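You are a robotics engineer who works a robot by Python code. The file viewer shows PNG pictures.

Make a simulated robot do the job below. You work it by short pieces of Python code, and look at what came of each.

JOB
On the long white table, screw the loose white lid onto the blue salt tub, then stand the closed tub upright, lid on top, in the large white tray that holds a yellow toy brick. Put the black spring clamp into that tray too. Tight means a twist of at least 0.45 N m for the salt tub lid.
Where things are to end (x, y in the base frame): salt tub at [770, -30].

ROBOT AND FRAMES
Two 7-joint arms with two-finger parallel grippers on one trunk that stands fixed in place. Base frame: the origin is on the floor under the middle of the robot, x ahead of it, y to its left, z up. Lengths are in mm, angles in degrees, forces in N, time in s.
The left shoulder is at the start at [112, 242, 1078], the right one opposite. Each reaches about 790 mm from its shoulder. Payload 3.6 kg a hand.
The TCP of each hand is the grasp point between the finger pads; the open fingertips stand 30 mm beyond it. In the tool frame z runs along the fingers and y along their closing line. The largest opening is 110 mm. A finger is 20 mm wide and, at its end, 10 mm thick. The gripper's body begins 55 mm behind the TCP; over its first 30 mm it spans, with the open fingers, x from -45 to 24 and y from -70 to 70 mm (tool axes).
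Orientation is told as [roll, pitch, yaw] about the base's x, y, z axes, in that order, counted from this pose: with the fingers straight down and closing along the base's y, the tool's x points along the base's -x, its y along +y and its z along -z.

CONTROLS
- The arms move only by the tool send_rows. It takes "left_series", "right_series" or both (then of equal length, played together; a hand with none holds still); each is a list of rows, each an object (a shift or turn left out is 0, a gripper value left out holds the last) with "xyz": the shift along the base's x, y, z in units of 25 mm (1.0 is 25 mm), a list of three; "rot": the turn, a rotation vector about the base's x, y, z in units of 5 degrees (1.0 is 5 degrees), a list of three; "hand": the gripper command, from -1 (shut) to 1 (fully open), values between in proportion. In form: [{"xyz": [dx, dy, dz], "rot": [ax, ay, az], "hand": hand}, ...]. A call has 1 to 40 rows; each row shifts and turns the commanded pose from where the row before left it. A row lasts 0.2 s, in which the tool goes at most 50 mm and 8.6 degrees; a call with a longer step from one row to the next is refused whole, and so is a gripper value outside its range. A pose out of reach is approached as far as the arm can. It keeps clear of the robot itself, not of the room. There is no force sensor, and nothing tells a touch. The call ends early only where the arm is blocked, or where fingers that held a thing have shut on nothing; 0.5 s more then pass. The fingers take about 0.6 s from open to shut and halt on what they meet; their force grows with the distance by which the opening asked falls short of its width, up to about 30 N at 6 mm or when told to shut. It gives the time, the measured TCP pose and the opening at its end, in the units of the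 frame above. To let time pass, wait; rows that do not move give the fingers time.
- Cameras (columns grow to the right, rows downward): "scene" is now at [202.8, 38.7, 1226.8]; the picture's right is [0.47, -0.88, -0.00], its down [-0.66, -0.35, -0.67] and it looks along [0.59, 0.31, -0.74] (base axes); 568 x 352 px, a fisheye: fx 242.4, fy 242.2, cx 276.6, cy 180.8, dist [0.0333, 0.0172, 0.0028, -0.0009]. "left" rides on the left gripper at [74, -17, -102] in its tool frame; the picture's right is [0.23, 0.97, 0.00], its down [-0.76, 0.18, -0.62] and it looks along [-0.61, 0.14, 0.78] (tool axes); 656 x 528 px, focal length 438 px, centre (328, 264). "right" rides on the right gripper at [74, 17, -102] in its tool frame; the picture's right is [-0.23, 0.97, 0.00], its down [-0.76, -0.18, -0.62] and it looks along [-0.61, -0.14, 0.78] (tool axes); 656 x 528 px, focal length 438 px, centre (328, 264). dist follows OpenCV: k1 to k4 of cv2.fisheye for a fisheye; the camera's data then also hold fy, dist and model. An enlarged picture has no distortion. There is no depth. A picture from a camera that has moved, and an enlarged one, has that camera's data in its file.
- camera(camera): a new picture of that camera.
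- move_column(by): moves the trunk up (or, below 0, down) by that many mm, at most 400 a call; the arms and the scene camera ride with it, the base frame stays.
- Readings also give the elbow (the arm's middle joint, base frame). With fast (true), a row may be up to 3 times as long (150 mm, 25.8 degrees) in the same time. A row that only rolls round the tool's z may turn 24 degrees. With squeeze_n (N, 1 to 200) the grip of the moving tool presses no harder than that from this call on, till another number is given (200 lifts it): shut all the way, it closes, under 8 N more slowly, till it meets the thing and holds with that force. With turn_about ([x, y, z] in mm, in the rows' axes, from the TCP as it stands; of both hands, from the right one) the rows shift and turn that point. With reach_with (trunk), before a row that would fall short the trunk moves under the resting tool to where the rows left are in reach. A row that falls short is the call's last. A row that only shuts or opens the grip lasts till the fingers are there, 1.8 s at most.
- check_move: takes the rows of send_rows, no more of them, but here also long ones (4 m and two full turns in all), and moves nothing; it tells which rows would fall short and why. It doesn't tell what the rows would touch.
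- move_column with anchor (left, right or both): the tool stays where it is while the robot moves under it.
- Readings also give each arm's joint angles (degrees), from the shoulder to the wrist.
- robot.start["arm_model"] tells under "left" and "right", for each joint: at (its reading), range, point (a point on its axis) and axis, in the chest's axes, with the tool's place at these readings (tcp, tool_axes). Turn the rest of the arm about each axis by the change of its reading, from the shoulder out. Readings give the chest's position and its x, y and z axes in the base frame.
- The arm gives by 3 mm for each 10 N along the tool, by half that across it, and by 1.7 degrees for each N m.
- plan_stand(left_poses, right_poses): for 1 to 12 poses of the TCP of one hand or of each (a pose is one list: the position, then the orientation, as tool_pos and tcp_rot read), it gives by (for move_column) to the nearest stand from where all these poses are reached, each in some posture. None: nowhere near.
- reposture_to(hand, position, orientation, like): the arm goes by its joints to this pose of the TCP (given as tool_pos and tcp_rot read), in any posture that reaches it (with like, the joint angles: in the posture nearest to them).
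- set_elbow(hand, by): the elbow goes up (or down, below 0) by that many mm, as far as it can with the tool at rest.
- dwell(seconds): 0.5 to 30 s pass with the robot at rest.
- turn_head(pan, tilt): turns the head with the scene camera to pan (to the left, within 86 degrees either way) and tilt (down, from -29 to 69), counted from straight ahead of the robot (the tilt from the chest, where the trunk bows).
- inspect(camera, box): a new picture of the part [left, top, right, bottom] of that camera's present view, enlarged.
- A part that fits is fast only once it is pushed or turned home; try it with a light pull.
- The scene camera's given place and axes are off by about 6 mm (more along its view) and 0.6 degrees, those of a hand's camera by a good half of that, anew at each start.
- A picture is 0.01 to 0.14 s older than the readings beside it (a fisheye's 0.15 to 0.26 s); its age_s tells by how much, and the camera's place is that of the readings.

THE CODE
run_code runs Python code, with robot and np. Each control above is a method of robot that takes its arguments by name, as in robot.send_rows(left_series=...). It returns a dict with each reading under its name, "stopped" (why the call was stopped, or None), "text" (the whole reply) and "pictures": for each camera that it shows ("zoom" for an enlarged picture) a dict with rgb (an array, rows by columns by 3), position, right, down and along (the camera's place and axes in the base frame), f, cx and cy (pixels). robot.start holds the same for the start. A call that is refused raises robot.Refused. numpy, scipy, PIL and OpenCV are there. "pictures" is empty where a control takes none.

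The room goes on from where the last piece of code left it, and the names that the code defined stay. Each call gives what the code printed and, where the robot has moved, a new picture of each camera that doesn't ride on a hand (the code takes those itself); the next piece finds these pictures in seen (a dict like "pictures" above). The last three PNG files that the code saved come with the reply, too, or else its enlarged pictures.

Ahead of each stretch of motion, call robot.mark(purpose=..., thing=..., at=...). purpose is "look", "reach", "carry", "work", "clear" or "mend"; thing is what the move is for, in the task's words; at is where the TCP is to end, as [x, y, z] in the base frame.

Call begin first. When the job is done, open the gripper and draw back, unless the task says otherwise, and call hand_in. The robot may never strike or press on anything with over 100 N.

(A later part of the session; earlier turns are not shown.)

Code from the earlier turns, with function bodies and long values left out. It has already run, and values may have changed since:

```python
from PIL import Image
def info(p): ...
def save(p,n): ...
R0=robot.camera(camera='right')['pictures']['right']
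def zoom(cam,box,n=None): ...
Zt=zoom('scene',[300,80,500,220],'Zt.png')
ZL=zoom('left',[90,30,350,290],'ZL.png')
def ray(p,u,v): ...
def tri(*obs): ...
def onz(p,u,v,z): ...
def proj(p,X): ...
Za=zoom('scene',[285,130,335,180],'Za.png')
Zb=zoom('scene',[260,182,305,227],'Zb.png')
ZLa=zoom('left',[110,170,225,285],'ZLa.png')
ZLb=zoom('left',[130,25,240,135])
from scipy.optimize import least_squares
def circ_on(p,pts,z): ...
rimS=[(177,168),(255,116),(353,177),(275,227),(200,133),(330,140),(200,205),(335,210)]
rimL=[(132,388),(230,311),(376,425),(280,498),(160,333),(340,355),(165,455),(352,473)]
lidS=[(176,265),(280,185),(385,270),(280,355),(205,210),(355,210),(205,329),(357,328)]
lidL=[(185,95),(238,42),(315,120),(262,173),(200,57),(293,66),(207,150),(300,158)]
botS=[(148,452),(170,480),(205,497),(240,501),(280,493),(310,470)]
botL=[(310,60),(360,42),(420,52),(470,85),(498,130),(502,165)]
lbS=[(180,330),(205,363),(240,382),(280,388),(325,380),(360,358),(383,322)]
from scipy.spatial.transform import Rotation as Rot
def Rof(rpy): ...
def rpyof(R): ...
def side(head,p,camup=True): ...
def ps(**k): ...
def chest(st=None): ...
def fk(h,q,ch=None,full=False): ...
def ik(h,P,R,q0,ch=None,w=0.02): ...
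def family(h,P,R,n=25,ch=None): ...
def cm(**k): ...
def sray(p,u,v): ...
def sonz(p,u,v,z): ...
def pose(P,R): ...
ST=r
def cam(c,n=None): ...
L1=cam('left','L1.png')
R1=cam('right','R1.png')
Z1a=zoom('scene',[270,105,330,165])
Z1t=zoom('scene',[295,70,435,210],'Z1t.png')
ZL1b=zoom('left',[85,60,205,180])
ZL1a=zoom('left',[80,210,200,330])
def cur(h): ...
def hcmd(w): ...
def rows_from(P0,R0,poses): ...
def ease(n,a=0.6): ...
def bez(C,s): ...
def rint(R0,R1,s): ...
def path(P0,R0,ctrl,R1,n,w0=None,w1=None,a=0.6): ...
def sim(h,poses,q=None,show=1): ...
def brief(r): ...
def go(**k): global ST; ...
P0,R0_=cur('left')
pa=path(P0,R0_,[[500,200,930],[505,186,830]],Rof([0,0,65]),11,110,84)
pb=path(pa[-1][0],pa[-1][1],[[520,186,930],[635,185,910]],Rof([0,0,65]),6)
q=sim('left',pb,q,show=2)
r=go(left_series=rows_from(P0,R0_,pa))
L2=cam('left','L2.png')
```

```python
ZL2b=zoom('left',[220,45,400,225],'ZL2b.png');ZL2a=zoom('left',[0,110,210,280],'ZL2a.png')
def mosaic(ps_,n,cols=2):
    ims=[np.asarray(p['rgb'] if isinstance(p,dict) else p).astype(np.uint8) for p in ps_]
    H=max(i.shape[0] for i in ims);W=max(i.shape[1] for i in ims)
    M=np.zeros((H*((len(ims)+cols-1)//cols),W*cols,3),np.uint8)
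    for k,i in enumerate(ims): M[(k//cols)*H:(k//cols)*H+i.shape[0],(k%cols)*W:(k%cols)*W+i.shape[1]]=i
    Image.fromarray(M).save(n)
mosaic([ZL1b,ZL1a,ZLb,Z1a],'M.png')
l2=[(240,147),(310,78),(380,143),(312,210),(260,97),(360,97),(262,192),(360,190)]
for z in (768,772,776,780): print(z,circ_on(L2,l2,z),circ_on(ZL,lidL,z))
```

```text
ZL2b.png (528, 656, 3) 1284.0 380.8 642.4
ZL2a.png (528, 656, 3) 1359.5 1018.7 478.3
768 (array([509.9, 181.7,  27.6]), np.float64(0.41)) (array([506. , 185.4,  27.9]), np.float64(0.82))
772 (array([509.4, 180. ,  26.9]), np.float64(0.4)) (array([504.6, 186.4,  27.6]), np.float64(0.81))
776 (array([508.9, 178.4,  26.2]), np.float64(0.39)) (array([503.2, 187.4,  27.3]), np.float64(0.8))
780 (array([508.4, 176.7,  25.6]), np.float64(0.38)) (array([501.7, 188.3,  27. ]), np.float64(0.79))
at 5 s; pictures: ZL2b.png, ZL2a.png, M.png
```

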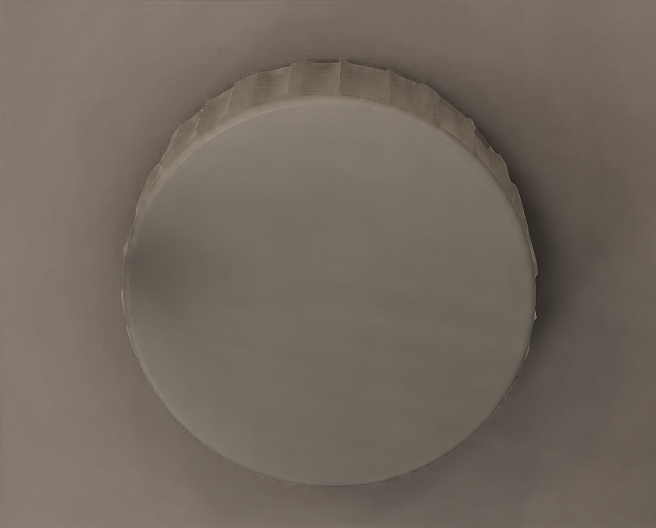

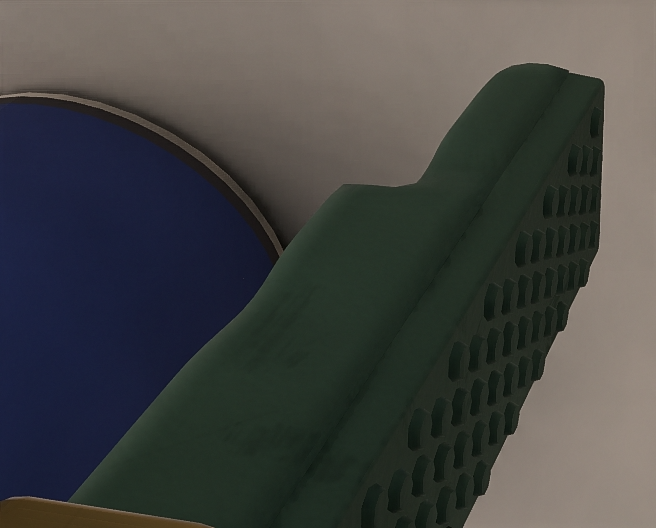

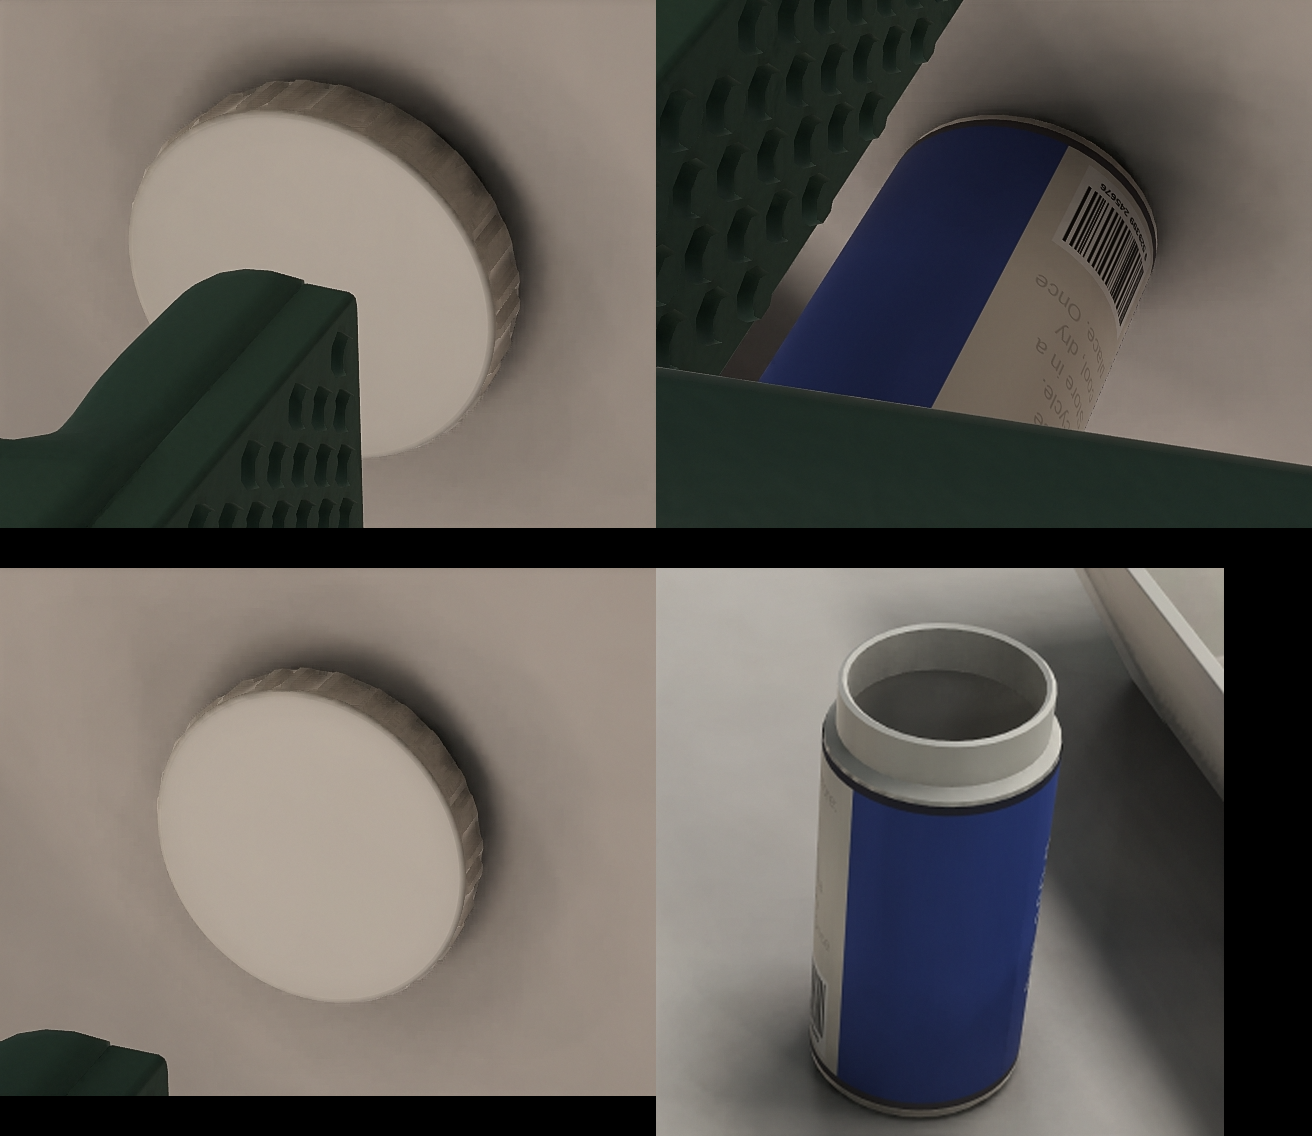

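```python
def corr(p,m,n=None):
    A=np.stack([p['right'],p['down'],p['along']],1)
    U,_,Vt=np.linalg.svd(A);A=U@Vt
    m=np.array(m,float)+(0 if n is None else np.array(n))
    A2=A@Rot.from_rotvec(m[3:],degrees=True).as_matrix()
    q=dict(p);q['position']=np.array(p['position'])+A@m[:3];q['right'],q['down'],q['along']=A2.T
    return q
def sh(pts,dx,dy): return [(u-dx,v-dy) for u,v in pts]
OBS=[ # cam, view id, pic, circle, pts
('left','L0',ZLa,'rim',rimL),('left','L0',ZLa,'bot',botL),
('left','L0',ZLb,'lid',sh([(158,810),(180,737),(220,701),(275,691),(350,710),(420,765),(464,870),(440,955),(340,1002),(250,975),(185,905)],0,568)),
('left','L0',ZLb,'lidb',sh([(265,671),(305,668),(380,687),(440,735),(475,800),(483,850)],0,568)),
('left','L1',ZL1b,'lid',[(129,240),(150,165),(200,122),(265,110),(350,130),(430,190),(480,265),(494,330),(470,410),(420,449),(370,458),(145,318)]),
('left','L1',ZL1b,'lidb',[(245,88),(300,80),(380,98),(450,145),(500,215),(520,285)]),
('left','L1',ZL1a,'bot',sh([(930,130),(965,117),(1000,114),(1060,124),(1110,153),(1145,195),(1158,245)],656,0)),
('left','L2',ZL2b,'lid',[(125,290),(150,195),(230,120),(330,96),(430,122),(510,198),(536,290),(505,392),(430,462),(335,486),(230,462),(155,390)]),
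('left','L2',ZL2b,'lidb',[(178,127),(235,84),(290,63),(340,60),(390,70),(470,118),(503,158)]),
('left','L2',ZL2a,'bot',[(0,95),(40,93),(100,102),(160,127),(220,168),(260,210),(284,250)]),
('scene','S0',Za,'rim',rimS),('scene','S0',Za,'bot',botS),('scene','S0',Zb,'lid',lidS),('scene','S0',Zb,'lidb',lbS),
('scene','S1',Z1a,'rim',sh([(838,682),(870,639),(940,623),(1015,640),(1057,690),(1025,732),(955,746),(880,730)],656,568)),
('scene','S1',Z1a,'bot',sh([(812,1060),(840,1097),(880,1114),(920,1118),(970,1109),(1005,1085)],656,568)),
]
TIPS={'left':[(110,-1,1,152,127),(110,-1,-1,153,182),(110,1,1,492,197),(110,1,-1,469,242),(84.2,-1,1,195,136),(84.2,-1,-1,193,191),(84.2,1,1,456,190),(84.2,1,-1,435,237)],
      'right':[(110,-1,1,167,204),(110,-1,-1,190,248),(110,1,1,510,131),(110,1,-1,509,187)]}
def toolcam(h):
    s=1 if h=='left' else -1
    return {'position':np.array([74,-17*s,-102.]),'right':np.array([0.2275*s,0.9738,0]),'down':np.array([-0.762,0.1777*s,-0.6227]),'along':np.array([-0.6063,0.1421*s,0.7825]),'f':437.7,'cx':328,'cy':264}
GEO0=dict(lx=508,ly=183,lz=772,lr=27,lbr=28,tx=636,ty=183,tz=756,rz=860,rr=23.3,br=25.8)
CIRC={'lid':lambda g:(g['lx'],g['ly'],g['lz'],g['lr']),'lidb':lambda g:(g['lx'],g['ly'],g['tz'],g['lbr']),'rim':lambda g:(g['tx'],g['ty'],g['rz'],g['rr']),'bot':lambda g:(g['tx'],g['ty'],g['tz']+.5,g['br'])}
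def BA(OBS,GEO0,CIRC,extra=None):
    cams=['left','right','scene'];views=sorted({o[1] for o in OBS});keys=list(GEO0)
    sig={'left':[2.2,2.2,3,.25,.25,.25],'right':[2.2,2.2,3,.25,.25,.25],'scene':[4,4,7,.45,.45,.45]}
    def un(x):
        g=dict(zip(keys,x));i=len(keys)
        m={c:x[i+6*k:i+6*k+6] for k,c in enumerate(cams)};i+=18
        n={v:x[i+6*k:i+6*k+6] for k,v in enumerate(views)}
        return g,m,n,x[-3:]
    def f(x):
        g,m,n,t=un(x);res=[]
        for c,v,p,k,pts in OBS:
            q=corr(p,m[c],n[v]);cx,cy,z,r_=CIRC[k](g)
            for u,w in pts:
                X=onz(q,u,w,z);res.append((np.hypot(X[0]-cx,X[1]-cy)-r_)/0.4)
        for h in TIPS:
            q=corr(toolcam(h),m[h])
            for w,sy,sx,u,v in TIPS[h]:
                res+=list((proj(q,[sx*(9+t[0]),sy*(w/2+t[2]),29.5+t[1]])[0]-[u,v])/1.5)
        res+=[t[0]/2,t[1]/1,t[2]/.4]
        for c in cams: res+=list(m[c]/sig[c])
        for v in views: res+=list(n[v]/[.6,.6,.6,.1,.1,.1])
        if extra: res+=extra(g)
        return np.array(res)
    x0=np.r_[list(GEO0.values()),np.zeros(18+6*len(views)+3)]
    s=least_squares(f,x0);g,m,n,t=un(s.x)
    sd=np.sqrt(np.diag(np.linalg.pinv(s.jac.T@s.jac)))
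    print('rms',np.sqrt(np.mean(s.fun**2)).round(2),{k:(round(float(v),1),round(float(e),1)) for (k,v),e in zip(g.items(),sd)});print(m,t)
    return g,m,n
G,MC,NV=BA(OBS,GEO0,CIRC);print(NV)
```

```text
rms 0.64 {'lx': (509.8, 0.6), 'ly': (186.8, 0.6), 'lz': (767.2, 1.5), 'lr': (27.6, 0.1), 'lbr': (28.4, 0.2), 'tx': (638.8, 0.9), 'ty': (185.5, 0.8), 'tz': (752.7, 1.5), 'rz': (857.3, 1.4), 'rr': (23.3, 0.1), 'br': (25.8, 0.2)}
{'left': array([ 0.73,  2.47,  4.31,  0.  , -0.07,  0.4 ]), 'right': array([-1.85,  0.45,  5.42, -0.04, -0.05, -0.09]), 'scene': array([ 0.42,  1.4 , 11.35, -0.17, -0.12, -0.49])} [ 0.55 -0.67  0.48]
{'L0': array([-0.57,  0.22,  0.48,  0.  , -0.05, -0.09]), 'L1': array([ 0.45, -0.56, -0.19,  0.04,  0.02,  0.07]), 'L2': array([ 0.01,  0.42, -0.32, -0.03,  0.01,  0.06]), 'S0': array([-0.11, -0.08, -0.89, -0.02, -0.04, -0.01]), 'S1': array([ 0.12,  0.11,  0.97,  0.01,  0.03, -0.02])}
at 5 s; pictures: none, as the robot has not moved
```

```python
CL=[pa[-1][0],pa[-1][1]]  # commanded pose, left
def mvL(poses,**k):
    rows=rows_from(CL[0],CL[1],poses);r=go(left_series=rows,**k);CL[0],CL[1]=np.array(poses[-1][0],float),poses[-1][1];return r
r=mvL(path(CL[0],CL[1],[[509.8,186.8,812],[509.8,186.8,786.5]],Rof([0,0,65]),5,84,72));ST3=r
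L3=cam('left','L3.png');ZL3b=zoom('left',[180,110,460,335],'ZL3b.png');Z3b=zoom('scene',[235,160,305,230],'Z3b.png')
```

```text
t 6.5 stopped None
left [510.1, 186.4, 785.5] [0.2, 0.0, 64.8] 72.1 [137.5, 42.4, -119.9, 118.7, 125.0, -84.0, 158.7] [386.1, 434.3, 1067.3]
right [430.6, -100.4, 969.3] [-0.1, -0.1, -0.1] 109.9 [142.9, 32.5, -85.7, 118.1, -97.2, 117.5, -131.3] [396.3, -381.9, 1117.5]
ZL3b.png (528, 656, 3) 1025.5 346.7 361.2
Z3b.png (568, 568, 3) 1927.9 337.9 167.4
at 7 s; pictures: scene, L3.png, ZL3b.png, Z3b.png
```

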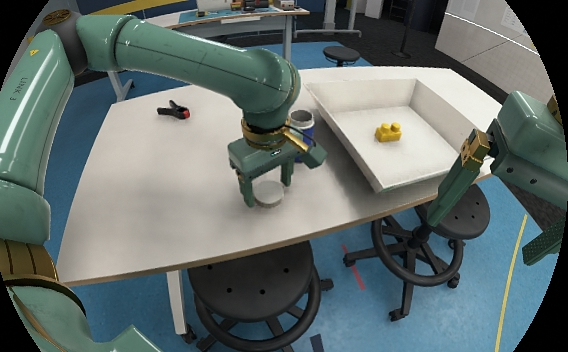

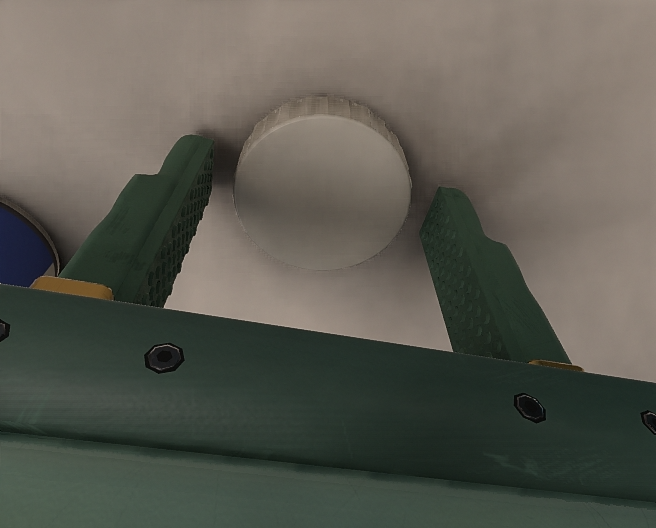

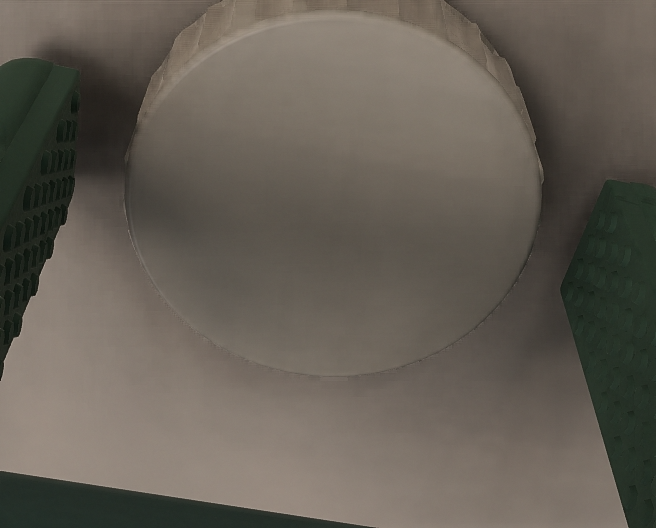

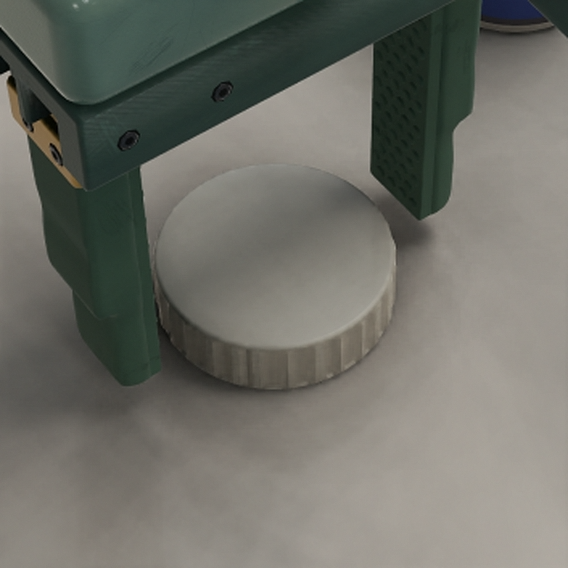

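```python
OBS+=[('left','L3',ZL3b,'lid',[(125,195),(150,110),(230,40),(335,12),(440,38),(515,105),(542,195),(515,285),(440,351),(335,376),(225,349),(152,278)]),
('left','L3',L3,'lidb',[(256,123),(285,103),(322,95),(360,103),(385,122),(398,139)]),
('scene','S3',Z3b,'lid',[(155,260),(185,198),(275,163),(365,197),(395,255),(360,322),(275,350),(190,324)]),
('scene','S3',Z3b,'lidb',[(165,338),(200,370),(240,386),(278,390),(325,381),(365,356),(390,322)])]
G,MC,NV=BA(OBS,GEO0,CIRC)
P,R=cur('left');print('lid in tool',R.T@(np.array([G['lx'],G['ly'],G['lz']])-P))
q=corr(Z3b,MC['scene'],NV['S3'])
for s in([9.5,-36,29],[-9.5,-36,29],[9.5,36,29]): print(proj(q,P+R@np.array(s)))
```

```text
rms 0.63 {'lx': (509.5, 0.5), 'ly': (186.6, 0.6), 'lz': (766.1, 1.3), 'lr': (27.7, 0.1), 'lbr': (28.5, 0.2), 'tx': (638.7, 0.7), 'ty': (185.4, 0.7), 'tz': (751.8, 1.3), 'rz': (856.7, 1.3), 'rr': (23.3, 0.1), 'br': (25.9, 0.2)}
{'left': array([ 0.57,  2.61,  4.14,  0.06, -0.03,  0.46]), 'right': array([-1.85,  0.45,  5.29, -0.04, -0.05, -0.09]), 'scene': array([ 0.3 ,  1.59, 10.39, -0.22, -0.12, -0.5 ])} [ 0.56 -0.62  0.55]
lid in tool [ 0.03  0.55 19.44]
[[422.18 233.28]]
[[374.23 185.35]]
[[170.79 378.47]]
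at 7 s; pictures: none, as the robot has not moved
```

```python
PTS=[] # cam, view, pic, hand pose, sy,sx,w,u,v
P,R=cur('left')
PTS+=[('scene','S3',Z3b,(P,R),72.1,-1,1,420,220),('scene','S3',Z3b,(P,R),72.1,-1,-1,371,172),('scene','S3',Z3b,(P,R),72.1,1,1,160,372)]
def BA(OBS,GEO0,CIRC,extra=None):
    cams=['left','right','scene'];views=sorted({o[1] for o in OBS}|{o[1] for o in PTS});keys=list(GEO0)
    sig={'left':[2.2,2.2,4,.3,.3,.3],'right':[2.2,2.2,4,.3,.3,.3],'scene':[4,4,8,.5,.5,.5]}
    def un(x):
        g=dict(zip(keys,x));i=len(keys)
        m={c:x[i+6*k:i+6*k+6] for k,c in enumerate(cams)};i+=18
        n={v:x[i+6*k:i+6*k+6] for k,v in enumerate(views)}
        return g,m,n,x[-3:]
    def f(x):
        g,m,n,t=un(x);res=[]
        for c,v,p,k,pts in OBS:
            q=corr(p,m[c],n[v]);cx,cy,z,r_=CIRC[k](g)
            for u,w in pts:
                X=onz(q,u,w,z);res.append((np.hypot(X[0]-cx,X[1]-cy)-r_)/0.4)
        tip=lambda w,sy,sx:np.array([sx*(9+t[0]),sy*(w/2+t[2]),29+t[1]])
        for h in TIPS:
            q=corr(toolcam(h),m[h])
            for w,sy,sx,u,v in TIPS[h]: res+=list((proj(q,tip(w,sy,sx))[0]-[u,v])/1.5)
        for c,vw,p,(P,R),w,sy,sx,u,v in PTS:
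            res+=list((proj(corr(p,m[c],n[vw]),P+R@tip(w,sy,sx))[0]-[u,v])/2.5)
        res+=[t[0]/2,t[1]/1.2,t[2]/.4]
        for c in cams: res+=list(m[c]/sig[c])
        for v in views: res+=list(n[v]/[.6,.6,.6,.1,.1,.1])
        if extra: res+=extra(g)
        return np.array(res)
    x0=np.r_[list(GEO0.values()),np.zeros(18+6*len(views)+3)]
    s=least_squares(f,x0);g,m,n,t=un(s.x)
    sd=np.sqrt(np.diag(np.linalg.pinv(s.jac.T@s.jac)))
    print('rms',np.sqrt(np.mean(s.fun**2)).round(2),{k:(round(float(v),1),round(float(e),1)) for (k,v),e in zip(g.items(),sd)});print(m,t)
    return g,m,n
G,MC,NV=BA(OBS,GEO0,CIRC);print(NV)
print('lid in tool',R.T@(np.array([G['lx'],G['ly'],G['lz']])-P))
q=corr(Z3b,MC['scene'],NV['S3'])
for s in([9.5,-36,28.5],[-9.5,-36,28.5],[9.5,36,28.5]): print(proj(q,P+R@np.array(s)))
```

```text
rms 0.68 {'lx': (509.3, 0.5), 'ly': (185.7, 0.4), 'lz': (764.4, 1.2), 'lr': (27.8, 0.1), 'lbr': (28.6, 0.2), 'tx': (639.0, 0.7), 'ty': (184.2, 0.6), 'tz': (750.0, 1.3), 'rz': (855.3, 1.3), 'rr': (23.4, 0.1), 'br': (26.0, 0.2)}
{'left': array([ 0.6 ,  2.81,  4.13,  0.19, -0.07,  0.55]), 'right': array([-1.76,  0.54,  5.08, -0.04, -0.08, -0.11]), 'scene': array([ 0.7 ,  2.45,  9.38, -0.3 , -0.07, -0.42])} [ 0.53 -0.26  0.64]
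{'L0': array([-0.76,  0.21,  0.37, -0.01, -0.09, -0.09]), 'L1': array([ 0.38, -0.82, -0.28,  0.07, -0.  ,  0.09]), 'L2': array([ 0.16, -1.1 , -0.02,  0.1 ,  0.05,  0.07]), 'L3': array([-0.34, -0.76, -0.35,  0.05, -0.02, -0.  ]), 'S0': array([-0.11, -0.11, -1.07, -0.  , -0.04, -0.02]), 'S1': array([ 0.19,  0.24,  1.09, -0.01,  0.05, -0.01]), 'S3': array([-0.06, -0.08,  0.03,  0.  , -0.01,  0.01])}
lid in tool [ 1.01  0.33 21.1 ]
[[418.18 224.74]]
[[370.25 177.05]]
[[167.22 369.81]]
at 7 s; pictures: none, as the robot has not moved
```

```python
Pg=np.array([509.5,186.4,784.0])
r=mvL([(Pg,CL[1],66),(Pg,CL[1],0)],squeeze_n=30);ST4=r
L4=cam('left','L4.png');ZL4b=zoom('left',[185,75,465,300],'ZL4b.png');Z4b=zoom('scene',[235,160,305,230],'Z4b.png')
```

```text
t 7.5 stopped None
left [509.7, 186.3, 783.2] [-0.4, 0.3, 64.7] 55.9 [137.2, 42.8, -119.8, 119.0, 124.2, -83.4, 158.6] [384.4, 431.8, 1062.3]
right [430.5, -100.6, 969.3] [0.0, -0.1, -0.1] 109.9 [142.9, 32.5, -85.7, 118.1, -97.2, 117.5, -131.3] [396.3, -381.9, 1117.5]
ZL4b.png (528, 656, 3) 1025.5 335.0 443.2
Z4b.png (568, 568, 3) 1927.9 337.9 167.4
at 8 s; pictures: scene, L4.png, ZL4b.png, Z4b.png
```

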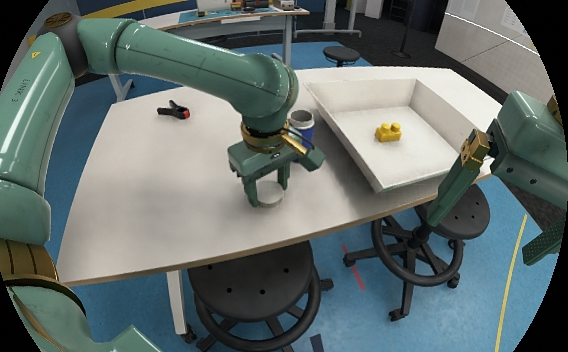

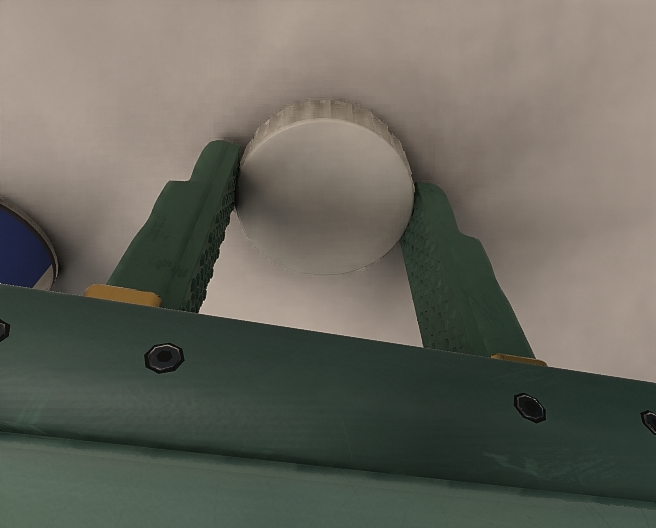

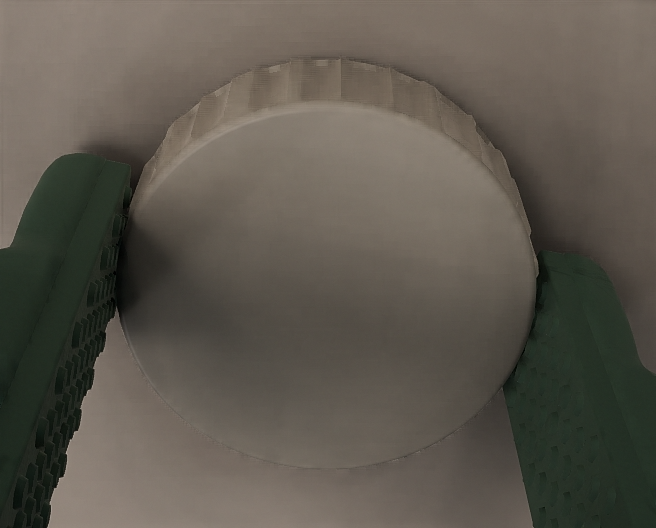

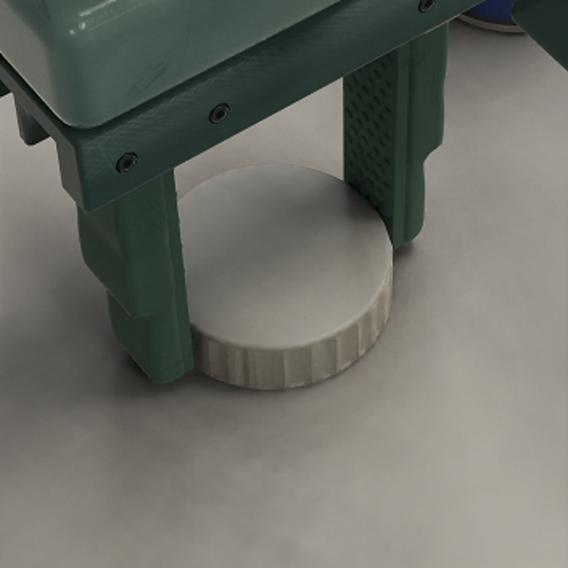

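```python
TUB=np.array([639.0,184.5])
pc=path(CL[0],CL[1],[[509.5,186.4,900],[520,186,945],[*TUB,925]],Rof([0,0,83]),11)
for P,R,w in pc: print(P.round(0))
sim('left',pc,show=2);print(cm(left_series=rows_from(CL[0],CL[1],pc)))
Rh=side(25,12);zc=803;d=10
Pgr=np.array([*TUB,zc])-d*Rh[:,2];Ppre=Pgr-70*Rh[:,2];print(Pgr,Ppre,rpyof(Rh))
for q0 in ([60,-7,-70,104,-5,-85,-105],[80,0,-85,104,5,-90,-90],[100,0,-100,104,10,-90,-80],[120,0,-110,104,10,-90,-70]):
    q,e=ik('right',Ppre,Rh,np.array(q0,float));q2,e2=ik('right',Pgr,Rh,q)
    print(q.round(0),round(e,1),fk('right',q,full=True)[2][3].round(0),'|',q2.round(0),fk('right',q2,full=True)[2][[3,5]].round(0).tolist())
q,e=ik('right',Ppre,Rh,np.array([95,0,-95,104,10,-90,-80.]));qpre=q
qs=np.array(ST['right_joint angles'])
for s in np.linspace(0,1,11):
    P,R,pts,_=fk('right',qs+(q-qs)*s,full=True);print(round(s,1),P.round(0),R[:,2].round(2),'cam',(P+R@[81,19,-111]).round(0),'wr',pts[5].round(0),'el',pts[3].round(0))
```

```text
[510. 186. 801.]
[510. 186. 824.]
[512. 186. 850.]
[516. 186. 875.]
[524. 186. 897.]
[536. 186. 913.]
[554. 186. 924.]
[575. 185. 929.]
[599. 185. 929.]
[622. 185. 928.]
[639. 184. 925.]
0 [ 140.   42. -120.  118.  128.  -85.  159.] 0.0 [ 383.  433. 1075.]
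2 [ 146.   42. -119.  117.  137.  -90.  161.] 0.0 [ 371.  431. 1102.]
4 [ 152.   40. -118.  111.  146.  -95.  163.] 0.0 [ 363.  423. 1125.]
6 [ 153.   37. -118.  102.  151.  -99.  163.] 0.0 [ 368.  407. 1136.]
8 [ 150.   31. -119.   89.  153. -102.  160.] 0.0 [ 388.  382. 1132.]
10 [ 146.   27. -119.   77.  154. -104.  157.] 0.0 [ 408.  358. 1122.]
every row is in reach
[630.13 180.37 805.08] [568.08 151.43 819.63] [   0.   78. -155.]
[  60.   -6.  -67.  104.   -1.  -83. -104.] 0.0 [ 352. -185.  737.] | [  67.   -9.  -67.   86.   -3.  -70. -102.] [[378.0, -165.0, 768.0], [462.0, 102.0, 845.0]]
[ 75.  -1. -80. 104.   9. -91. -85.] 0.0 [ 406. -208.  789.] | [ 81.  -6. -81.  86.   6. -76. -84.] [[420.0, -183.0, 817.0], [462.0, 102.0, 845.0]]
[ 88.   0. -91. 104.  18. -95. -69.] 0.0 [ 440. -213.  845.] | [ 92.  -5. -93.  86.  14. -79. -70.] [[445.0, -186.0, 867.0], [462.0, 102.0, 845.0]]
[ 100.   -1. -101.  104.   26.  -98.  -55.] 0.0 [ 459. -208.  900.] | [ 102.   -6. -104.   86.   21.  -81.  -58.] [[457.0, -179.0, 914.0], [462.0, 102.0, 845.0]]
0.0 [ 430. -101.  971.] [ 0. -0. -1.] cam [ 349.  -82. 1082.] wr [ 429. -101. 1161.] el [ 396. -385. 1118.]
0.1 [424. -37. 948.] [-0.12  0.24 -0.96] cam [ 355.  -54. 1067.] wr [ 446.  -83. 1131.] el [ 416. -369. 1096.]
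0.2 [410.  28. 940.] [-0.25  0.49 -0.83] cam [ 359.  -23. 1059.] wr [ 458.  -66. 1099.] el [ 433. -353. 1072.]
0.3 [400.  87. 950.] [-0.35  0.71 -0.61] cam [ 366.    8. 1059.] wr [ 466.  -48. 1066.] el [ 447. -336. 1045.]
0.4 [404. 137. 969.] [-0.34  0.88 -0.33] cam [ 380.   36. 1061.] wr [ 469.  -30. 1032.] el [ 457. -319. 1016.]
0.5 [427. 172. 987.] [-0.22  0.97 -0.07] cam [ 402.   58. 1061.] wr [468. -13. 999.] el [ 464. -302.  985.]
0.6 [465. 194. 990.] [0.02 0.99 0.12] cam [ 431.   75. 1053.] wr [462.   5. 967.] el [ 466. -284.  954.]
0.7 [509. 200. 971.] [0.3  0.93 0.19] cam [ 460.   85. 1032.] wr [452.  22. 936.] el [ 464. -267.  922.]
0.8 [547. 193. 931.] [0.57 0.81 0.12] cam [ 483.   91. 1000.] wr [438.  39. 908.] el [ 458. -249.  891.]
0.9 [568. 176. 877.] [ 0.78  0.63 -0.03] cam [495.  93. 961.] wr [420.  56. 882.] el [ 448. -231.  861.]
1.0 [568. 151. 820.] [ 0.89  0.41 -0.21] cam [493.  95. 922.] wr [400.  73. 859.] el [ 434. -213.  833.]
at 8 s; pictures: scene
```

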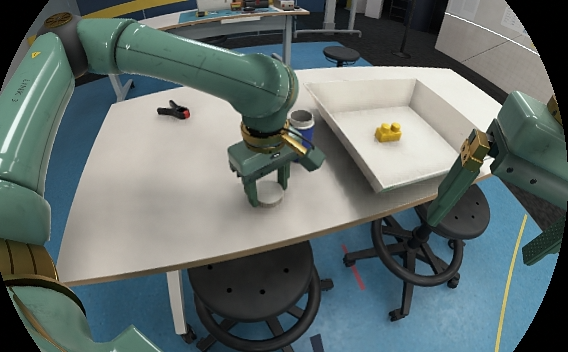

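```python
from scipy.spatial import cKDTree
def boxpts(x,y,z,st=7):
    g=[np.linspace(a,b,max(2,int((b-a)/st)+1)) for a,b in (x,y,z)]
    P=np.stack(np.meshgrid(*g,indexing='ij'),-1).reshape(-1,3)
    m=np.zeros(len(P),bool)
    for k,(a,b) in enumerate((x,y,z)): m|=np.isclose(P[:,k],a)|np.isclose(P[:,k],b)
    return P[m]
def sph(c,r,n=150):
    i=np.arange(n)+.5;ph=np.arccos(1-2*i/n);th=np.pi*(1+5**.5)*i
    return np.array(c)+r*np.stack([np.cos(th)*np.sin(ph),np.sin(th)*np.sin(ph),np.cos(ph)],1)
def cyl(c,r,z0,z1,st=6):
    a=np.linspace(0,2*np.pi,36,endpoint=False)
    return np.array([[c[0]+r*np.cos(t),c[1]+r*np.sin(t),z] for t in a for z in np.linspace(z0,z1,int((z1-z0)/st)+2)])
def handpts(h,P,R,w,fing=True):
    s=-1 if h=='left' else 1
    L=[boxpts((-45,24),(-70,70),(-105,-55)),sph((81,19*s,-111),21),cyl((0,0),42,-190,-105),sph((0,0,-190),58,300),boxpts((40,80),(10*s-12,10*s+12),(-135,-112))]
    if fing: L+=[boxpts((-11,11),(w/2,w/2+15),(-55,30)),boxpts((-11,11),(-w/2-15,-w/2),(-55,30))]
    return np.vstack(L)@R.T+P
def dist(A,B): return cKDTree(B).query(A)[0].min()
qS=corr(Z1t,MC['scene']);qS0=corr(Zt,MC['scene'])
print('tray corner',tri((qS,308,476),(qS0,143,414),(corr(R0,MC['right']),478,177),(corr(R1,MC['right']),517,243)))
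RIMZ=830
rim=[onz(qS,308,476,RIMZ),onz(qS,30,117,RIMZ),onz(qS,473,58,RIMZ),onz(qS0,453,338,RIMZ)];print(np.array(rim))
flo=[onz(qS,280,491,750),onz(qS,120,225,754),onz(qS,421,176,754)];flo.append(flo[0]+flo[2]-flo[1]);print(np.array(flo))
print('brick',[onz(qS,*uv,754) for uv in [(276,294),(294,317),(370,307)]])
TRAY=np.array([(1-b)*((1-a)*rim[i]+a*rim[(i+1)%4])+b*((1-a)*flo[i]+a*flo[(i+1)%4]) for i in range(4) for a in np.linspace(0,1,90) for b in np.linspace(0,1,16)])
TUBP=cyl(TUB,26,750,856)
LH=handpts('left',np.array([*TUB,925]),Rof([0,0,83]),56)
def seg_d(a,b,B): return dist(np.linspace(a,b,40),B)
for Pp,Rp_ in (([520,125,835],side(28,14)),([500,110,845],side(32,14)),([480,90,860],side(35,14))):
    q,e=ik('right',np.array(Pp,float),Rp_,np.array([95,0,-95,104,10,-90,-80.]));print(Pp,q.round(0),e)
    o=[]
    for s in np.linspace(0,1,21):
        P,R,pts,_=fk('right',qs+(q-qs)*s,full=True);H=handpts('right',P,R,110)
        o.append([dist(H,LH),dist(H,TRAY),dist(H,TUBP),H[:,2].min(),seg_d(pts[3],pts[5],TRAY)])
    print(np.min(o,0),pts[3],pts[5])
H=handpts('right',Pgr,Rh,80);print('grasp',dist(H,TRAY),H[:,2].min())
H=handpts('right',Pgr,Rh,52)
print([round(dist(H,handpts('left',np.array([*TUB,874]),Rof([0,0,y]),56))) for y in range(90,-271,-15)])
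```

```text
tray corner (array([558.5,  -0.4, 827.4]), [3.1, 3.4, 0.9, 1.6])
[[ 555.48   -3.08  830.  ]
 [ 829.76  261.02  830.  ]
 [1122.13  -38.5   830.  ]
 [ 843.98 -299.01  830.  ]]
[[ 617.71   -2.79  750.  ]
 [ 839.04  176.09  754.  ]
 [1045.01  -36.22  754.  ]
 [ 823.68 -215.1   750.  ]]
brick [array([805.75,  41.22, 754.  ]), array([784.17,  23.66, 754.  ]), array([823.  , -23.54, 754.  ])]
[520, 125, 835] [  83.    4.  -86.  118.   22. -104.  -74.] 0.004547979925170385
[  2.81  41.35  58.29 804.64 170.83] [ 428.72 -235.51  820.66] [357.18  38.41 881.05]
[500, 110, 845] [  84.    8.  -87.  126.   24. -104.  -74.] 0.00527392374035437
[ 23.91  45.81  81.86 814.64 188.19] [ 432.25 -255.89  827.52] [343.62  12.27 891.05]
[480, 90, 860] [  85.   11.  -86.  133.   28. -105.  -74.] 0.006617938683586638
[ 48.85  47.7  109.78 829.64 208.9 ] [ 434.42 -275.82  834.97] [328.95 -15.78 906.05]
grasp 26.566962790819424 772.4976178701331
[16, 19, 22, 24, 26, 26, 23, 22, 16, 15, 15, 14, 10, 19, 22, 24, 26, 26, 23, 11, 12, 15, 15, 15, 16]
at 8 s; pictures: none, as the robot has not moved
```

```python
robot.mark(purpose='carry',thing='white lid',at=[639,184.5,880])
r=mvL(pc);ST5=r
L5=cam('left','L5.png');ZL5=zoom('left',[185,40,465,265],'ZL5.png');Z5=zoom('scene',[265,75,355,165],'Z5.png');ZL5b=zoom('left',[185,75,465,300])
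```

```text
t 10.3 stopped None
left [638.6, 184.6, 925.1] [0.0, 0.3, 82.9] 55.9 [145.8, 26.7, -118.8, 77.3, 153.9, -103.2, 157.0] [409.8, 358.4, 1122.1]
right [430.5, -100.5, 969.4] [-0.1, -0.1, -0.1] 109.9 [142.9, 32.5, -85.7, 118.1, -97.2, 117.5, -131.3] [396.3, -381.9, 1117.5]
ZL5.png (528, 656, 3) 1025.5 335.0 525.2
Z5.png (568, 568, 3) 1372.4 75.1 657.2
None (528, 656, 3) 1025.5 335.0 443.2
at 10 s; pictures: scene, L5.png, ZL5.png, Z5.png
```

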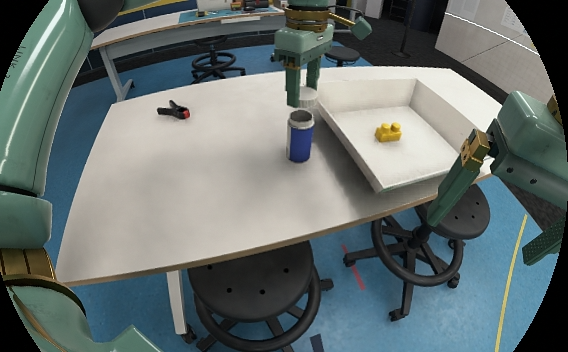

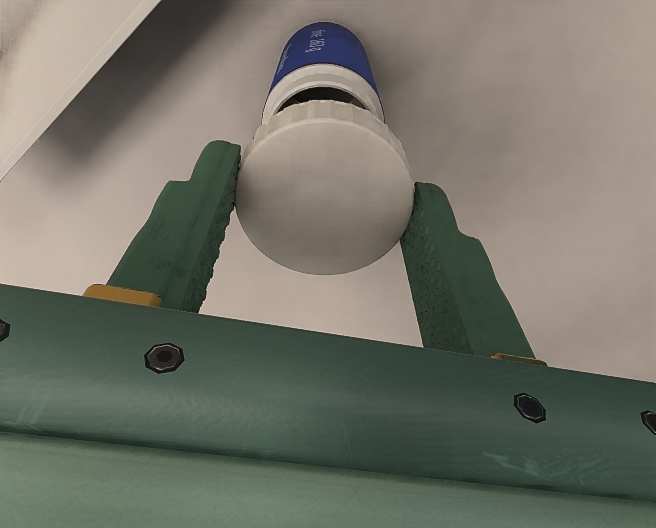

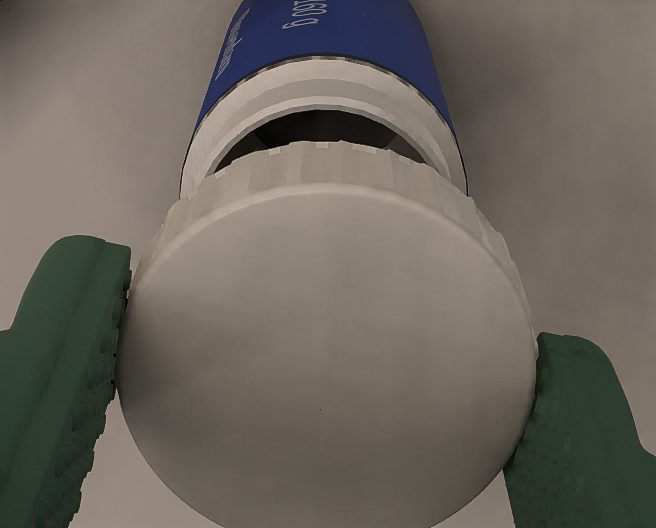

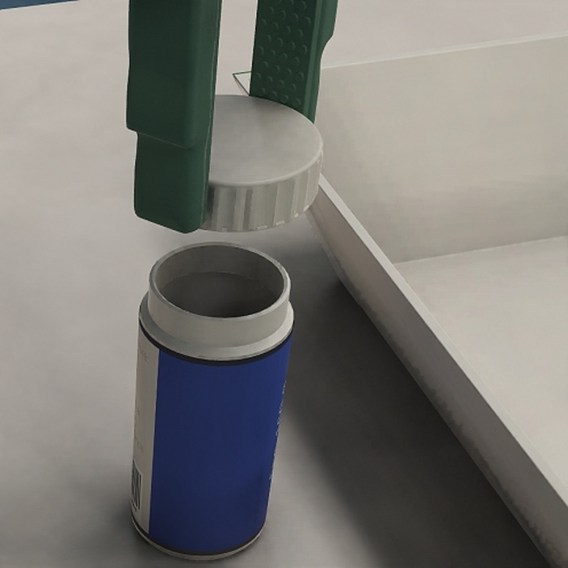

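```python
OBS+=[('left','L5',ZL5,'rimi',[(215,172),(250,132),(290,114),(325,109),(365,116),(400,137),(425,163)]),
('left','L0',ZLa,'rimi',[(142,388),(165,340),(230,320),(300,336),(350,375),(367,425),(345,467),(280,488),(215,476),(165,440)]),
('left','L5',L5,'bot',[(290,38),(305,26),(326,22),(345,27),(360,42)]),
('scene','S5',Z5,'rim',[(149,279),(172,251),(220,241),(270,255),(291,285),(268,312),(225,321),(175,308)]),
('scene','S5',Z5,'bot',[(131,518),(150,545),(198,561),(235,555),(260,536)]),
('scene','S5',Z5,'hl',[(220,95),(250,96),(295,110),(322,145),(300,172),(260,184),(212,185)]),
('scene','S5',Z5,'hlb',[(208,230),(235,232),(270,227),(300,214),(317,192)]),
('left','L5',ZL5,'hl',[(117,365),(145,275),(225,208),(328,183),(430,207),(510,275),(536,365),(505,468),(432,527),(224,527),(150,465)]),
('left','L5',ZL5,'hlb',[(176,204),(235,160),(290,143),(340,141),(390,150),(440,177),(475,203)])]
P5,R5=cur('left')
GEO0.update(ri=21.3,hx=639,hy=184.5,hz=906)
CIRC.update(rimi=lambda g:(g['tx'],g['ty'],g['rz'],g['ri']),hl=lambda g:(g['hx'],g['hy'],g['hz'],g['lr']),hlb=lambda g:(g['hx'],g['hy'],g['hz']-g['lz']+g['tz'],g['lbr']))
def ex(g):
    t=R5.T@(np.array([g['hx'],g['hy'],g['hz']])-P5)
    return [t[1]/.4,((g['hz']-g['lz'])-(925.1-783.2))/.5]
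G,MC,NV=BA(OBS,GEO0,CIRC,ex);print(NV)
print('lid in tool',R5.T@(np.array([G['hx'],G['hy'],G['hz']])-P5))
```

```text
rms 0.69 {'lx': (509.6, 0.3), 'ly': (185.8, 0.4), 'lz': (763.9, 1.2), 'lr': (27.9, 0.1), 'lbr': (28.7, 0.1), 'tx': (639.5, 0.4), 'ty': (184.6, 0.5), 'tz': (749.4, 1.2), 'rz': (855.2, 1.2), 'rr': (23.4, 0.1), 'br': (26.1, 0.2), 'ri': (21.3, 0.1), 'hx': (638.7, 0.3), 'hy': (185.6, 0.5), 'hz': (905.2, 1.2)}
{'left': array([ 0.53,  2.77,  4.08,  0.2 , -0.03,  0.5 ]), 'right': array([-1.76,  0.49,  5.06, -0.04, -0.08, -0.11]), 'scene': array([ 1.47,  0.98,  8.22, -0.46, -0.18, -0.5 ])} [ 0.54 -0.16  0.68]
{'L0': array([-0.62,  0.68, -0.29, -0.02, -0.06, -0.07]), 'L1': array([ 0.55, -0.75, -0.32,  0.06,  0.02,  0.08]), 'L2': array([-0.07, -1.05,  0.13,  0.09,  0.05,  0.06]), 'L3': array([-0.57, -0.71, -0.29,  0.04, -0.04, -0.  ]), 'L5': array([ 0.49, -0.89,  0.45,  0.05, -0.  , -0.02]), 'S0': array([-0.05, -0.16, -1.11,  0.02, -0.03, -0.03]), 'S1': array([ 0.2 ,  0.3 ,  1.12, -0.02,  0.05, -0.01]), 'S3': array([-0.02, -0.02,  0.04, -0.01, -0.  ,  0.02]), 'S5': array([-0.1 , -0.1 , -0.  , -0.01, -0.03,  0.  ])}
lid in tool [-1.08  0.03 19.86]
at 10 s; pictures: none, as the robot has not moved
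```

```python
TUB=np.array([639.5,184.6])
Rh=side(26,11);zc=797;d=11
Pgr=np.array([*TUB,zc])-d*Rh[:,2]
Pp=np.array([490,100,848.]);Rp_=side(32,13)
q,e=ik('right',Pp,Rp_,np.array([95,0,-95,104,10,-90,-80.]));print(q,e,Pgr)
robot.mark(purpose='reach',thing='blue salt tub',at=[float(x) for x in Pgr])
try:
    r=robot.reposture_to(hand='right',position=[float(x) for x in Pp],orientation=[float(x) for x in rpyof(Rp_)],like=[float(x) for x in q]);ST=r;brief(r)
    R6=cam('right','R6.png');ST6=r
except robot.Refused as e: print('REF',e)
```

```text
[  82.75    9.03  -86.91  128.72   23.01 -105.78  -74.08] 0.005716807433347598 [629.79 179.87 799.1 ]
t 15.4 stopped None
left [639.7, 185.0, 923.0] [0.1, 0.3, 82.9] 55.9 [145.9, 26.8, -118.8, 77.6, 153.8, -103.2, 157.1] [408.9, 359.9, 1124.3]
right [490.1, 100.5, 847.9] [-0.1, 76.9, -148.0] 109.9 [85.6, 9.2, -88.7, 129.0, 24.8, -106.6, -71.0] [439.3, -261.3, 831.2]
at 15 s; pictures: scene, R6.png
```

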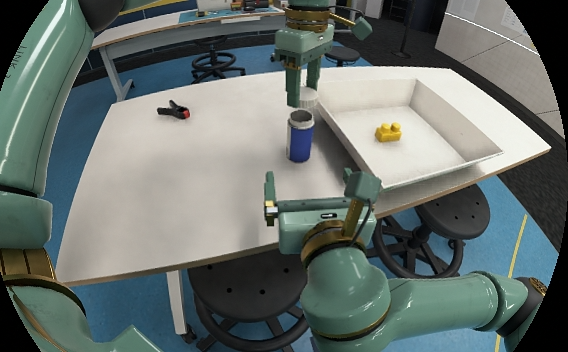

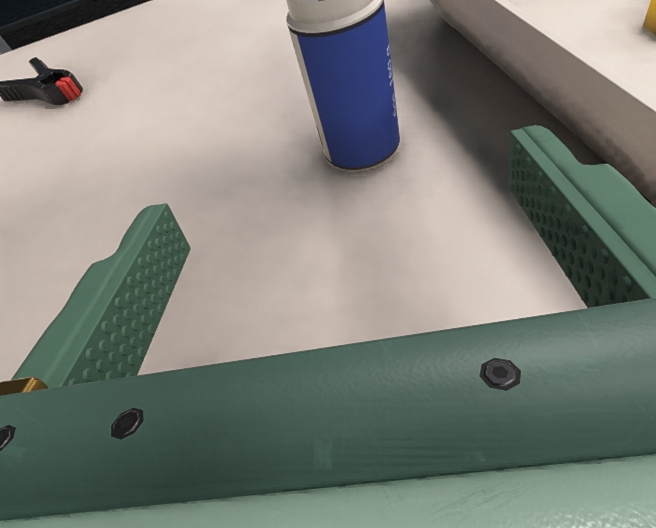

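```python
ZR6=zoom('right',[230,0,460,185],'ZR6.png');ZR6c=zoom('right',[0,35,120,130],'ZR6c.png')
print(circ_on(corr(R6,MC['right']),[(323,156),(335,168),(355,172),(375,169),(392,159),(401,146)],750))
CR=[Pp.copy(),Rp_]
pr=path(CR[0],CR[1],[Pgr-110*Rh[:,2],Pgr-55*Rh[:,2],Pgr],Rh,9,110,76)
sim('right',pr,show=2);print(cm(right_series=rows_from(CR[0],CR[1],pr)))
LH=handpts('left',*cur('left'),56);TUBP=cyl(TUB,26,750,856)
for P,R,w in pr:
    H=handpts('right',P,R,w);print(P.round(0),np.round([dist(H,LH),dist(H,TRAY),dist(H,TUBP),H[:,2].min()]))
```

```text
ZR6.png (528, 656, 3) 1248.5 279.5 753.0
ZR6c.png (528, 656, 3) 2392.9 1793.1 1256.2
(array([642.6, 185.2,  27.7]), np.float64(0.53))
0 [  86.    9.  -90.  126.   23. -105.  -71.] 0.0 [ 436. -259.  835.]
2 [ 87.   6. -91. 117.  20. -98. -70.] 0.0 [ 440. -246.  841.]
4 [ 89.   3. -93. 106.  16. -90. -70.] 0.0 [ 444. -227.  850.]
6 [ 91.  -1. -94.  94.  14. -83. -69.] 0.0 [ 445. -205.  859.]
8 [ 92.  -4. -94.  86.  12. -78. -69.] 0.0 [ 445. -189.  864.]
every row is in reach
[498. 106. 843.] [109.  45. 112. 811.]
[512. 115. 836.] [ 99.  44.  96. 804.]
[528. 126. 828.] [ 90.  41.  78. 796.]
[548. 138. 820.] [ 82.  38.  58. 788.]
[568. 149. 814.] [ 78.  36.  38. 781.]
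[588. 159. 809.] [ 78.  34.  23. 776.]
[606. 168. 804.] [ 71.  33.  15. 771.]
[620. 175. 801.] [ 60.  32.  13. 768.]
[630. 180. 799.] [ 50.  29.  12. 765.]
at 15 s; pictures: scene, ZR6.png, ZR6c.png
```

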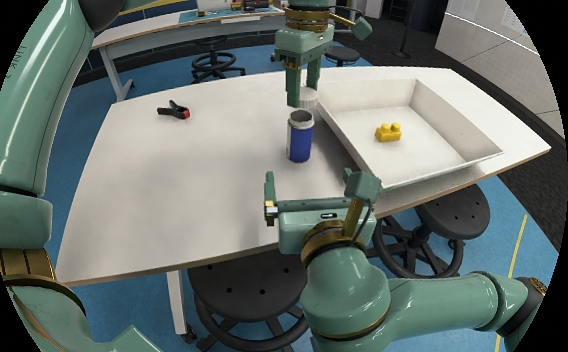

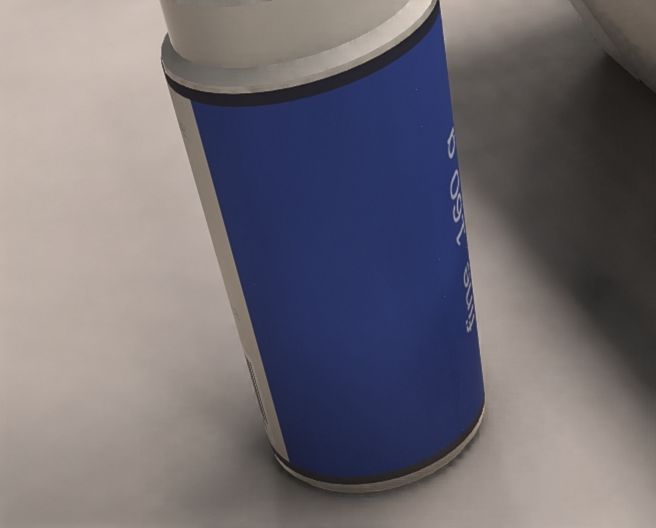

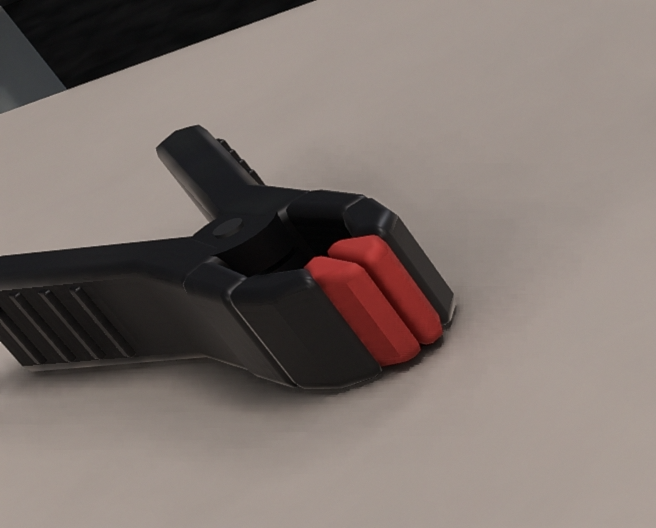

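```python
def mvR(poses,**k):
    rows=rows_from(CR[0],CR[1],poses);r=go(right_series=rows,**k);CR[0],CR[1]=np.array(poses[-1][0],float),poses[-1][1];return r
r=mvR(pr);ST7=r
R7=cam('right','R7.png');L7=cam('left','L7.png');Z7=zoom('scene',[240,80,360,200],'Z7.png')
```

```text
t 17.8 stopped None
left [639.8, 185.0, 923.0] [0.1, 0.3, 82.9] 55.9 [145.9, 26.8, -118.8, 77.6, 153.8, -103.2, 157.1] [408.9, 359.9, 1124.3]
right [629.9, 179.9, 797.8] [-0.4, 78.8, -154.3] 75.4 [92.0, -4.1, -94.1, 86.8, 12.1, -77.9, -69.0] [444.6, -190.8, 866.1]
Z7.png (568, 568, 3) 1055.5 169.6 481.1
at 18 s; pictures: scene, R7.png, L7.png, Z7.png
```

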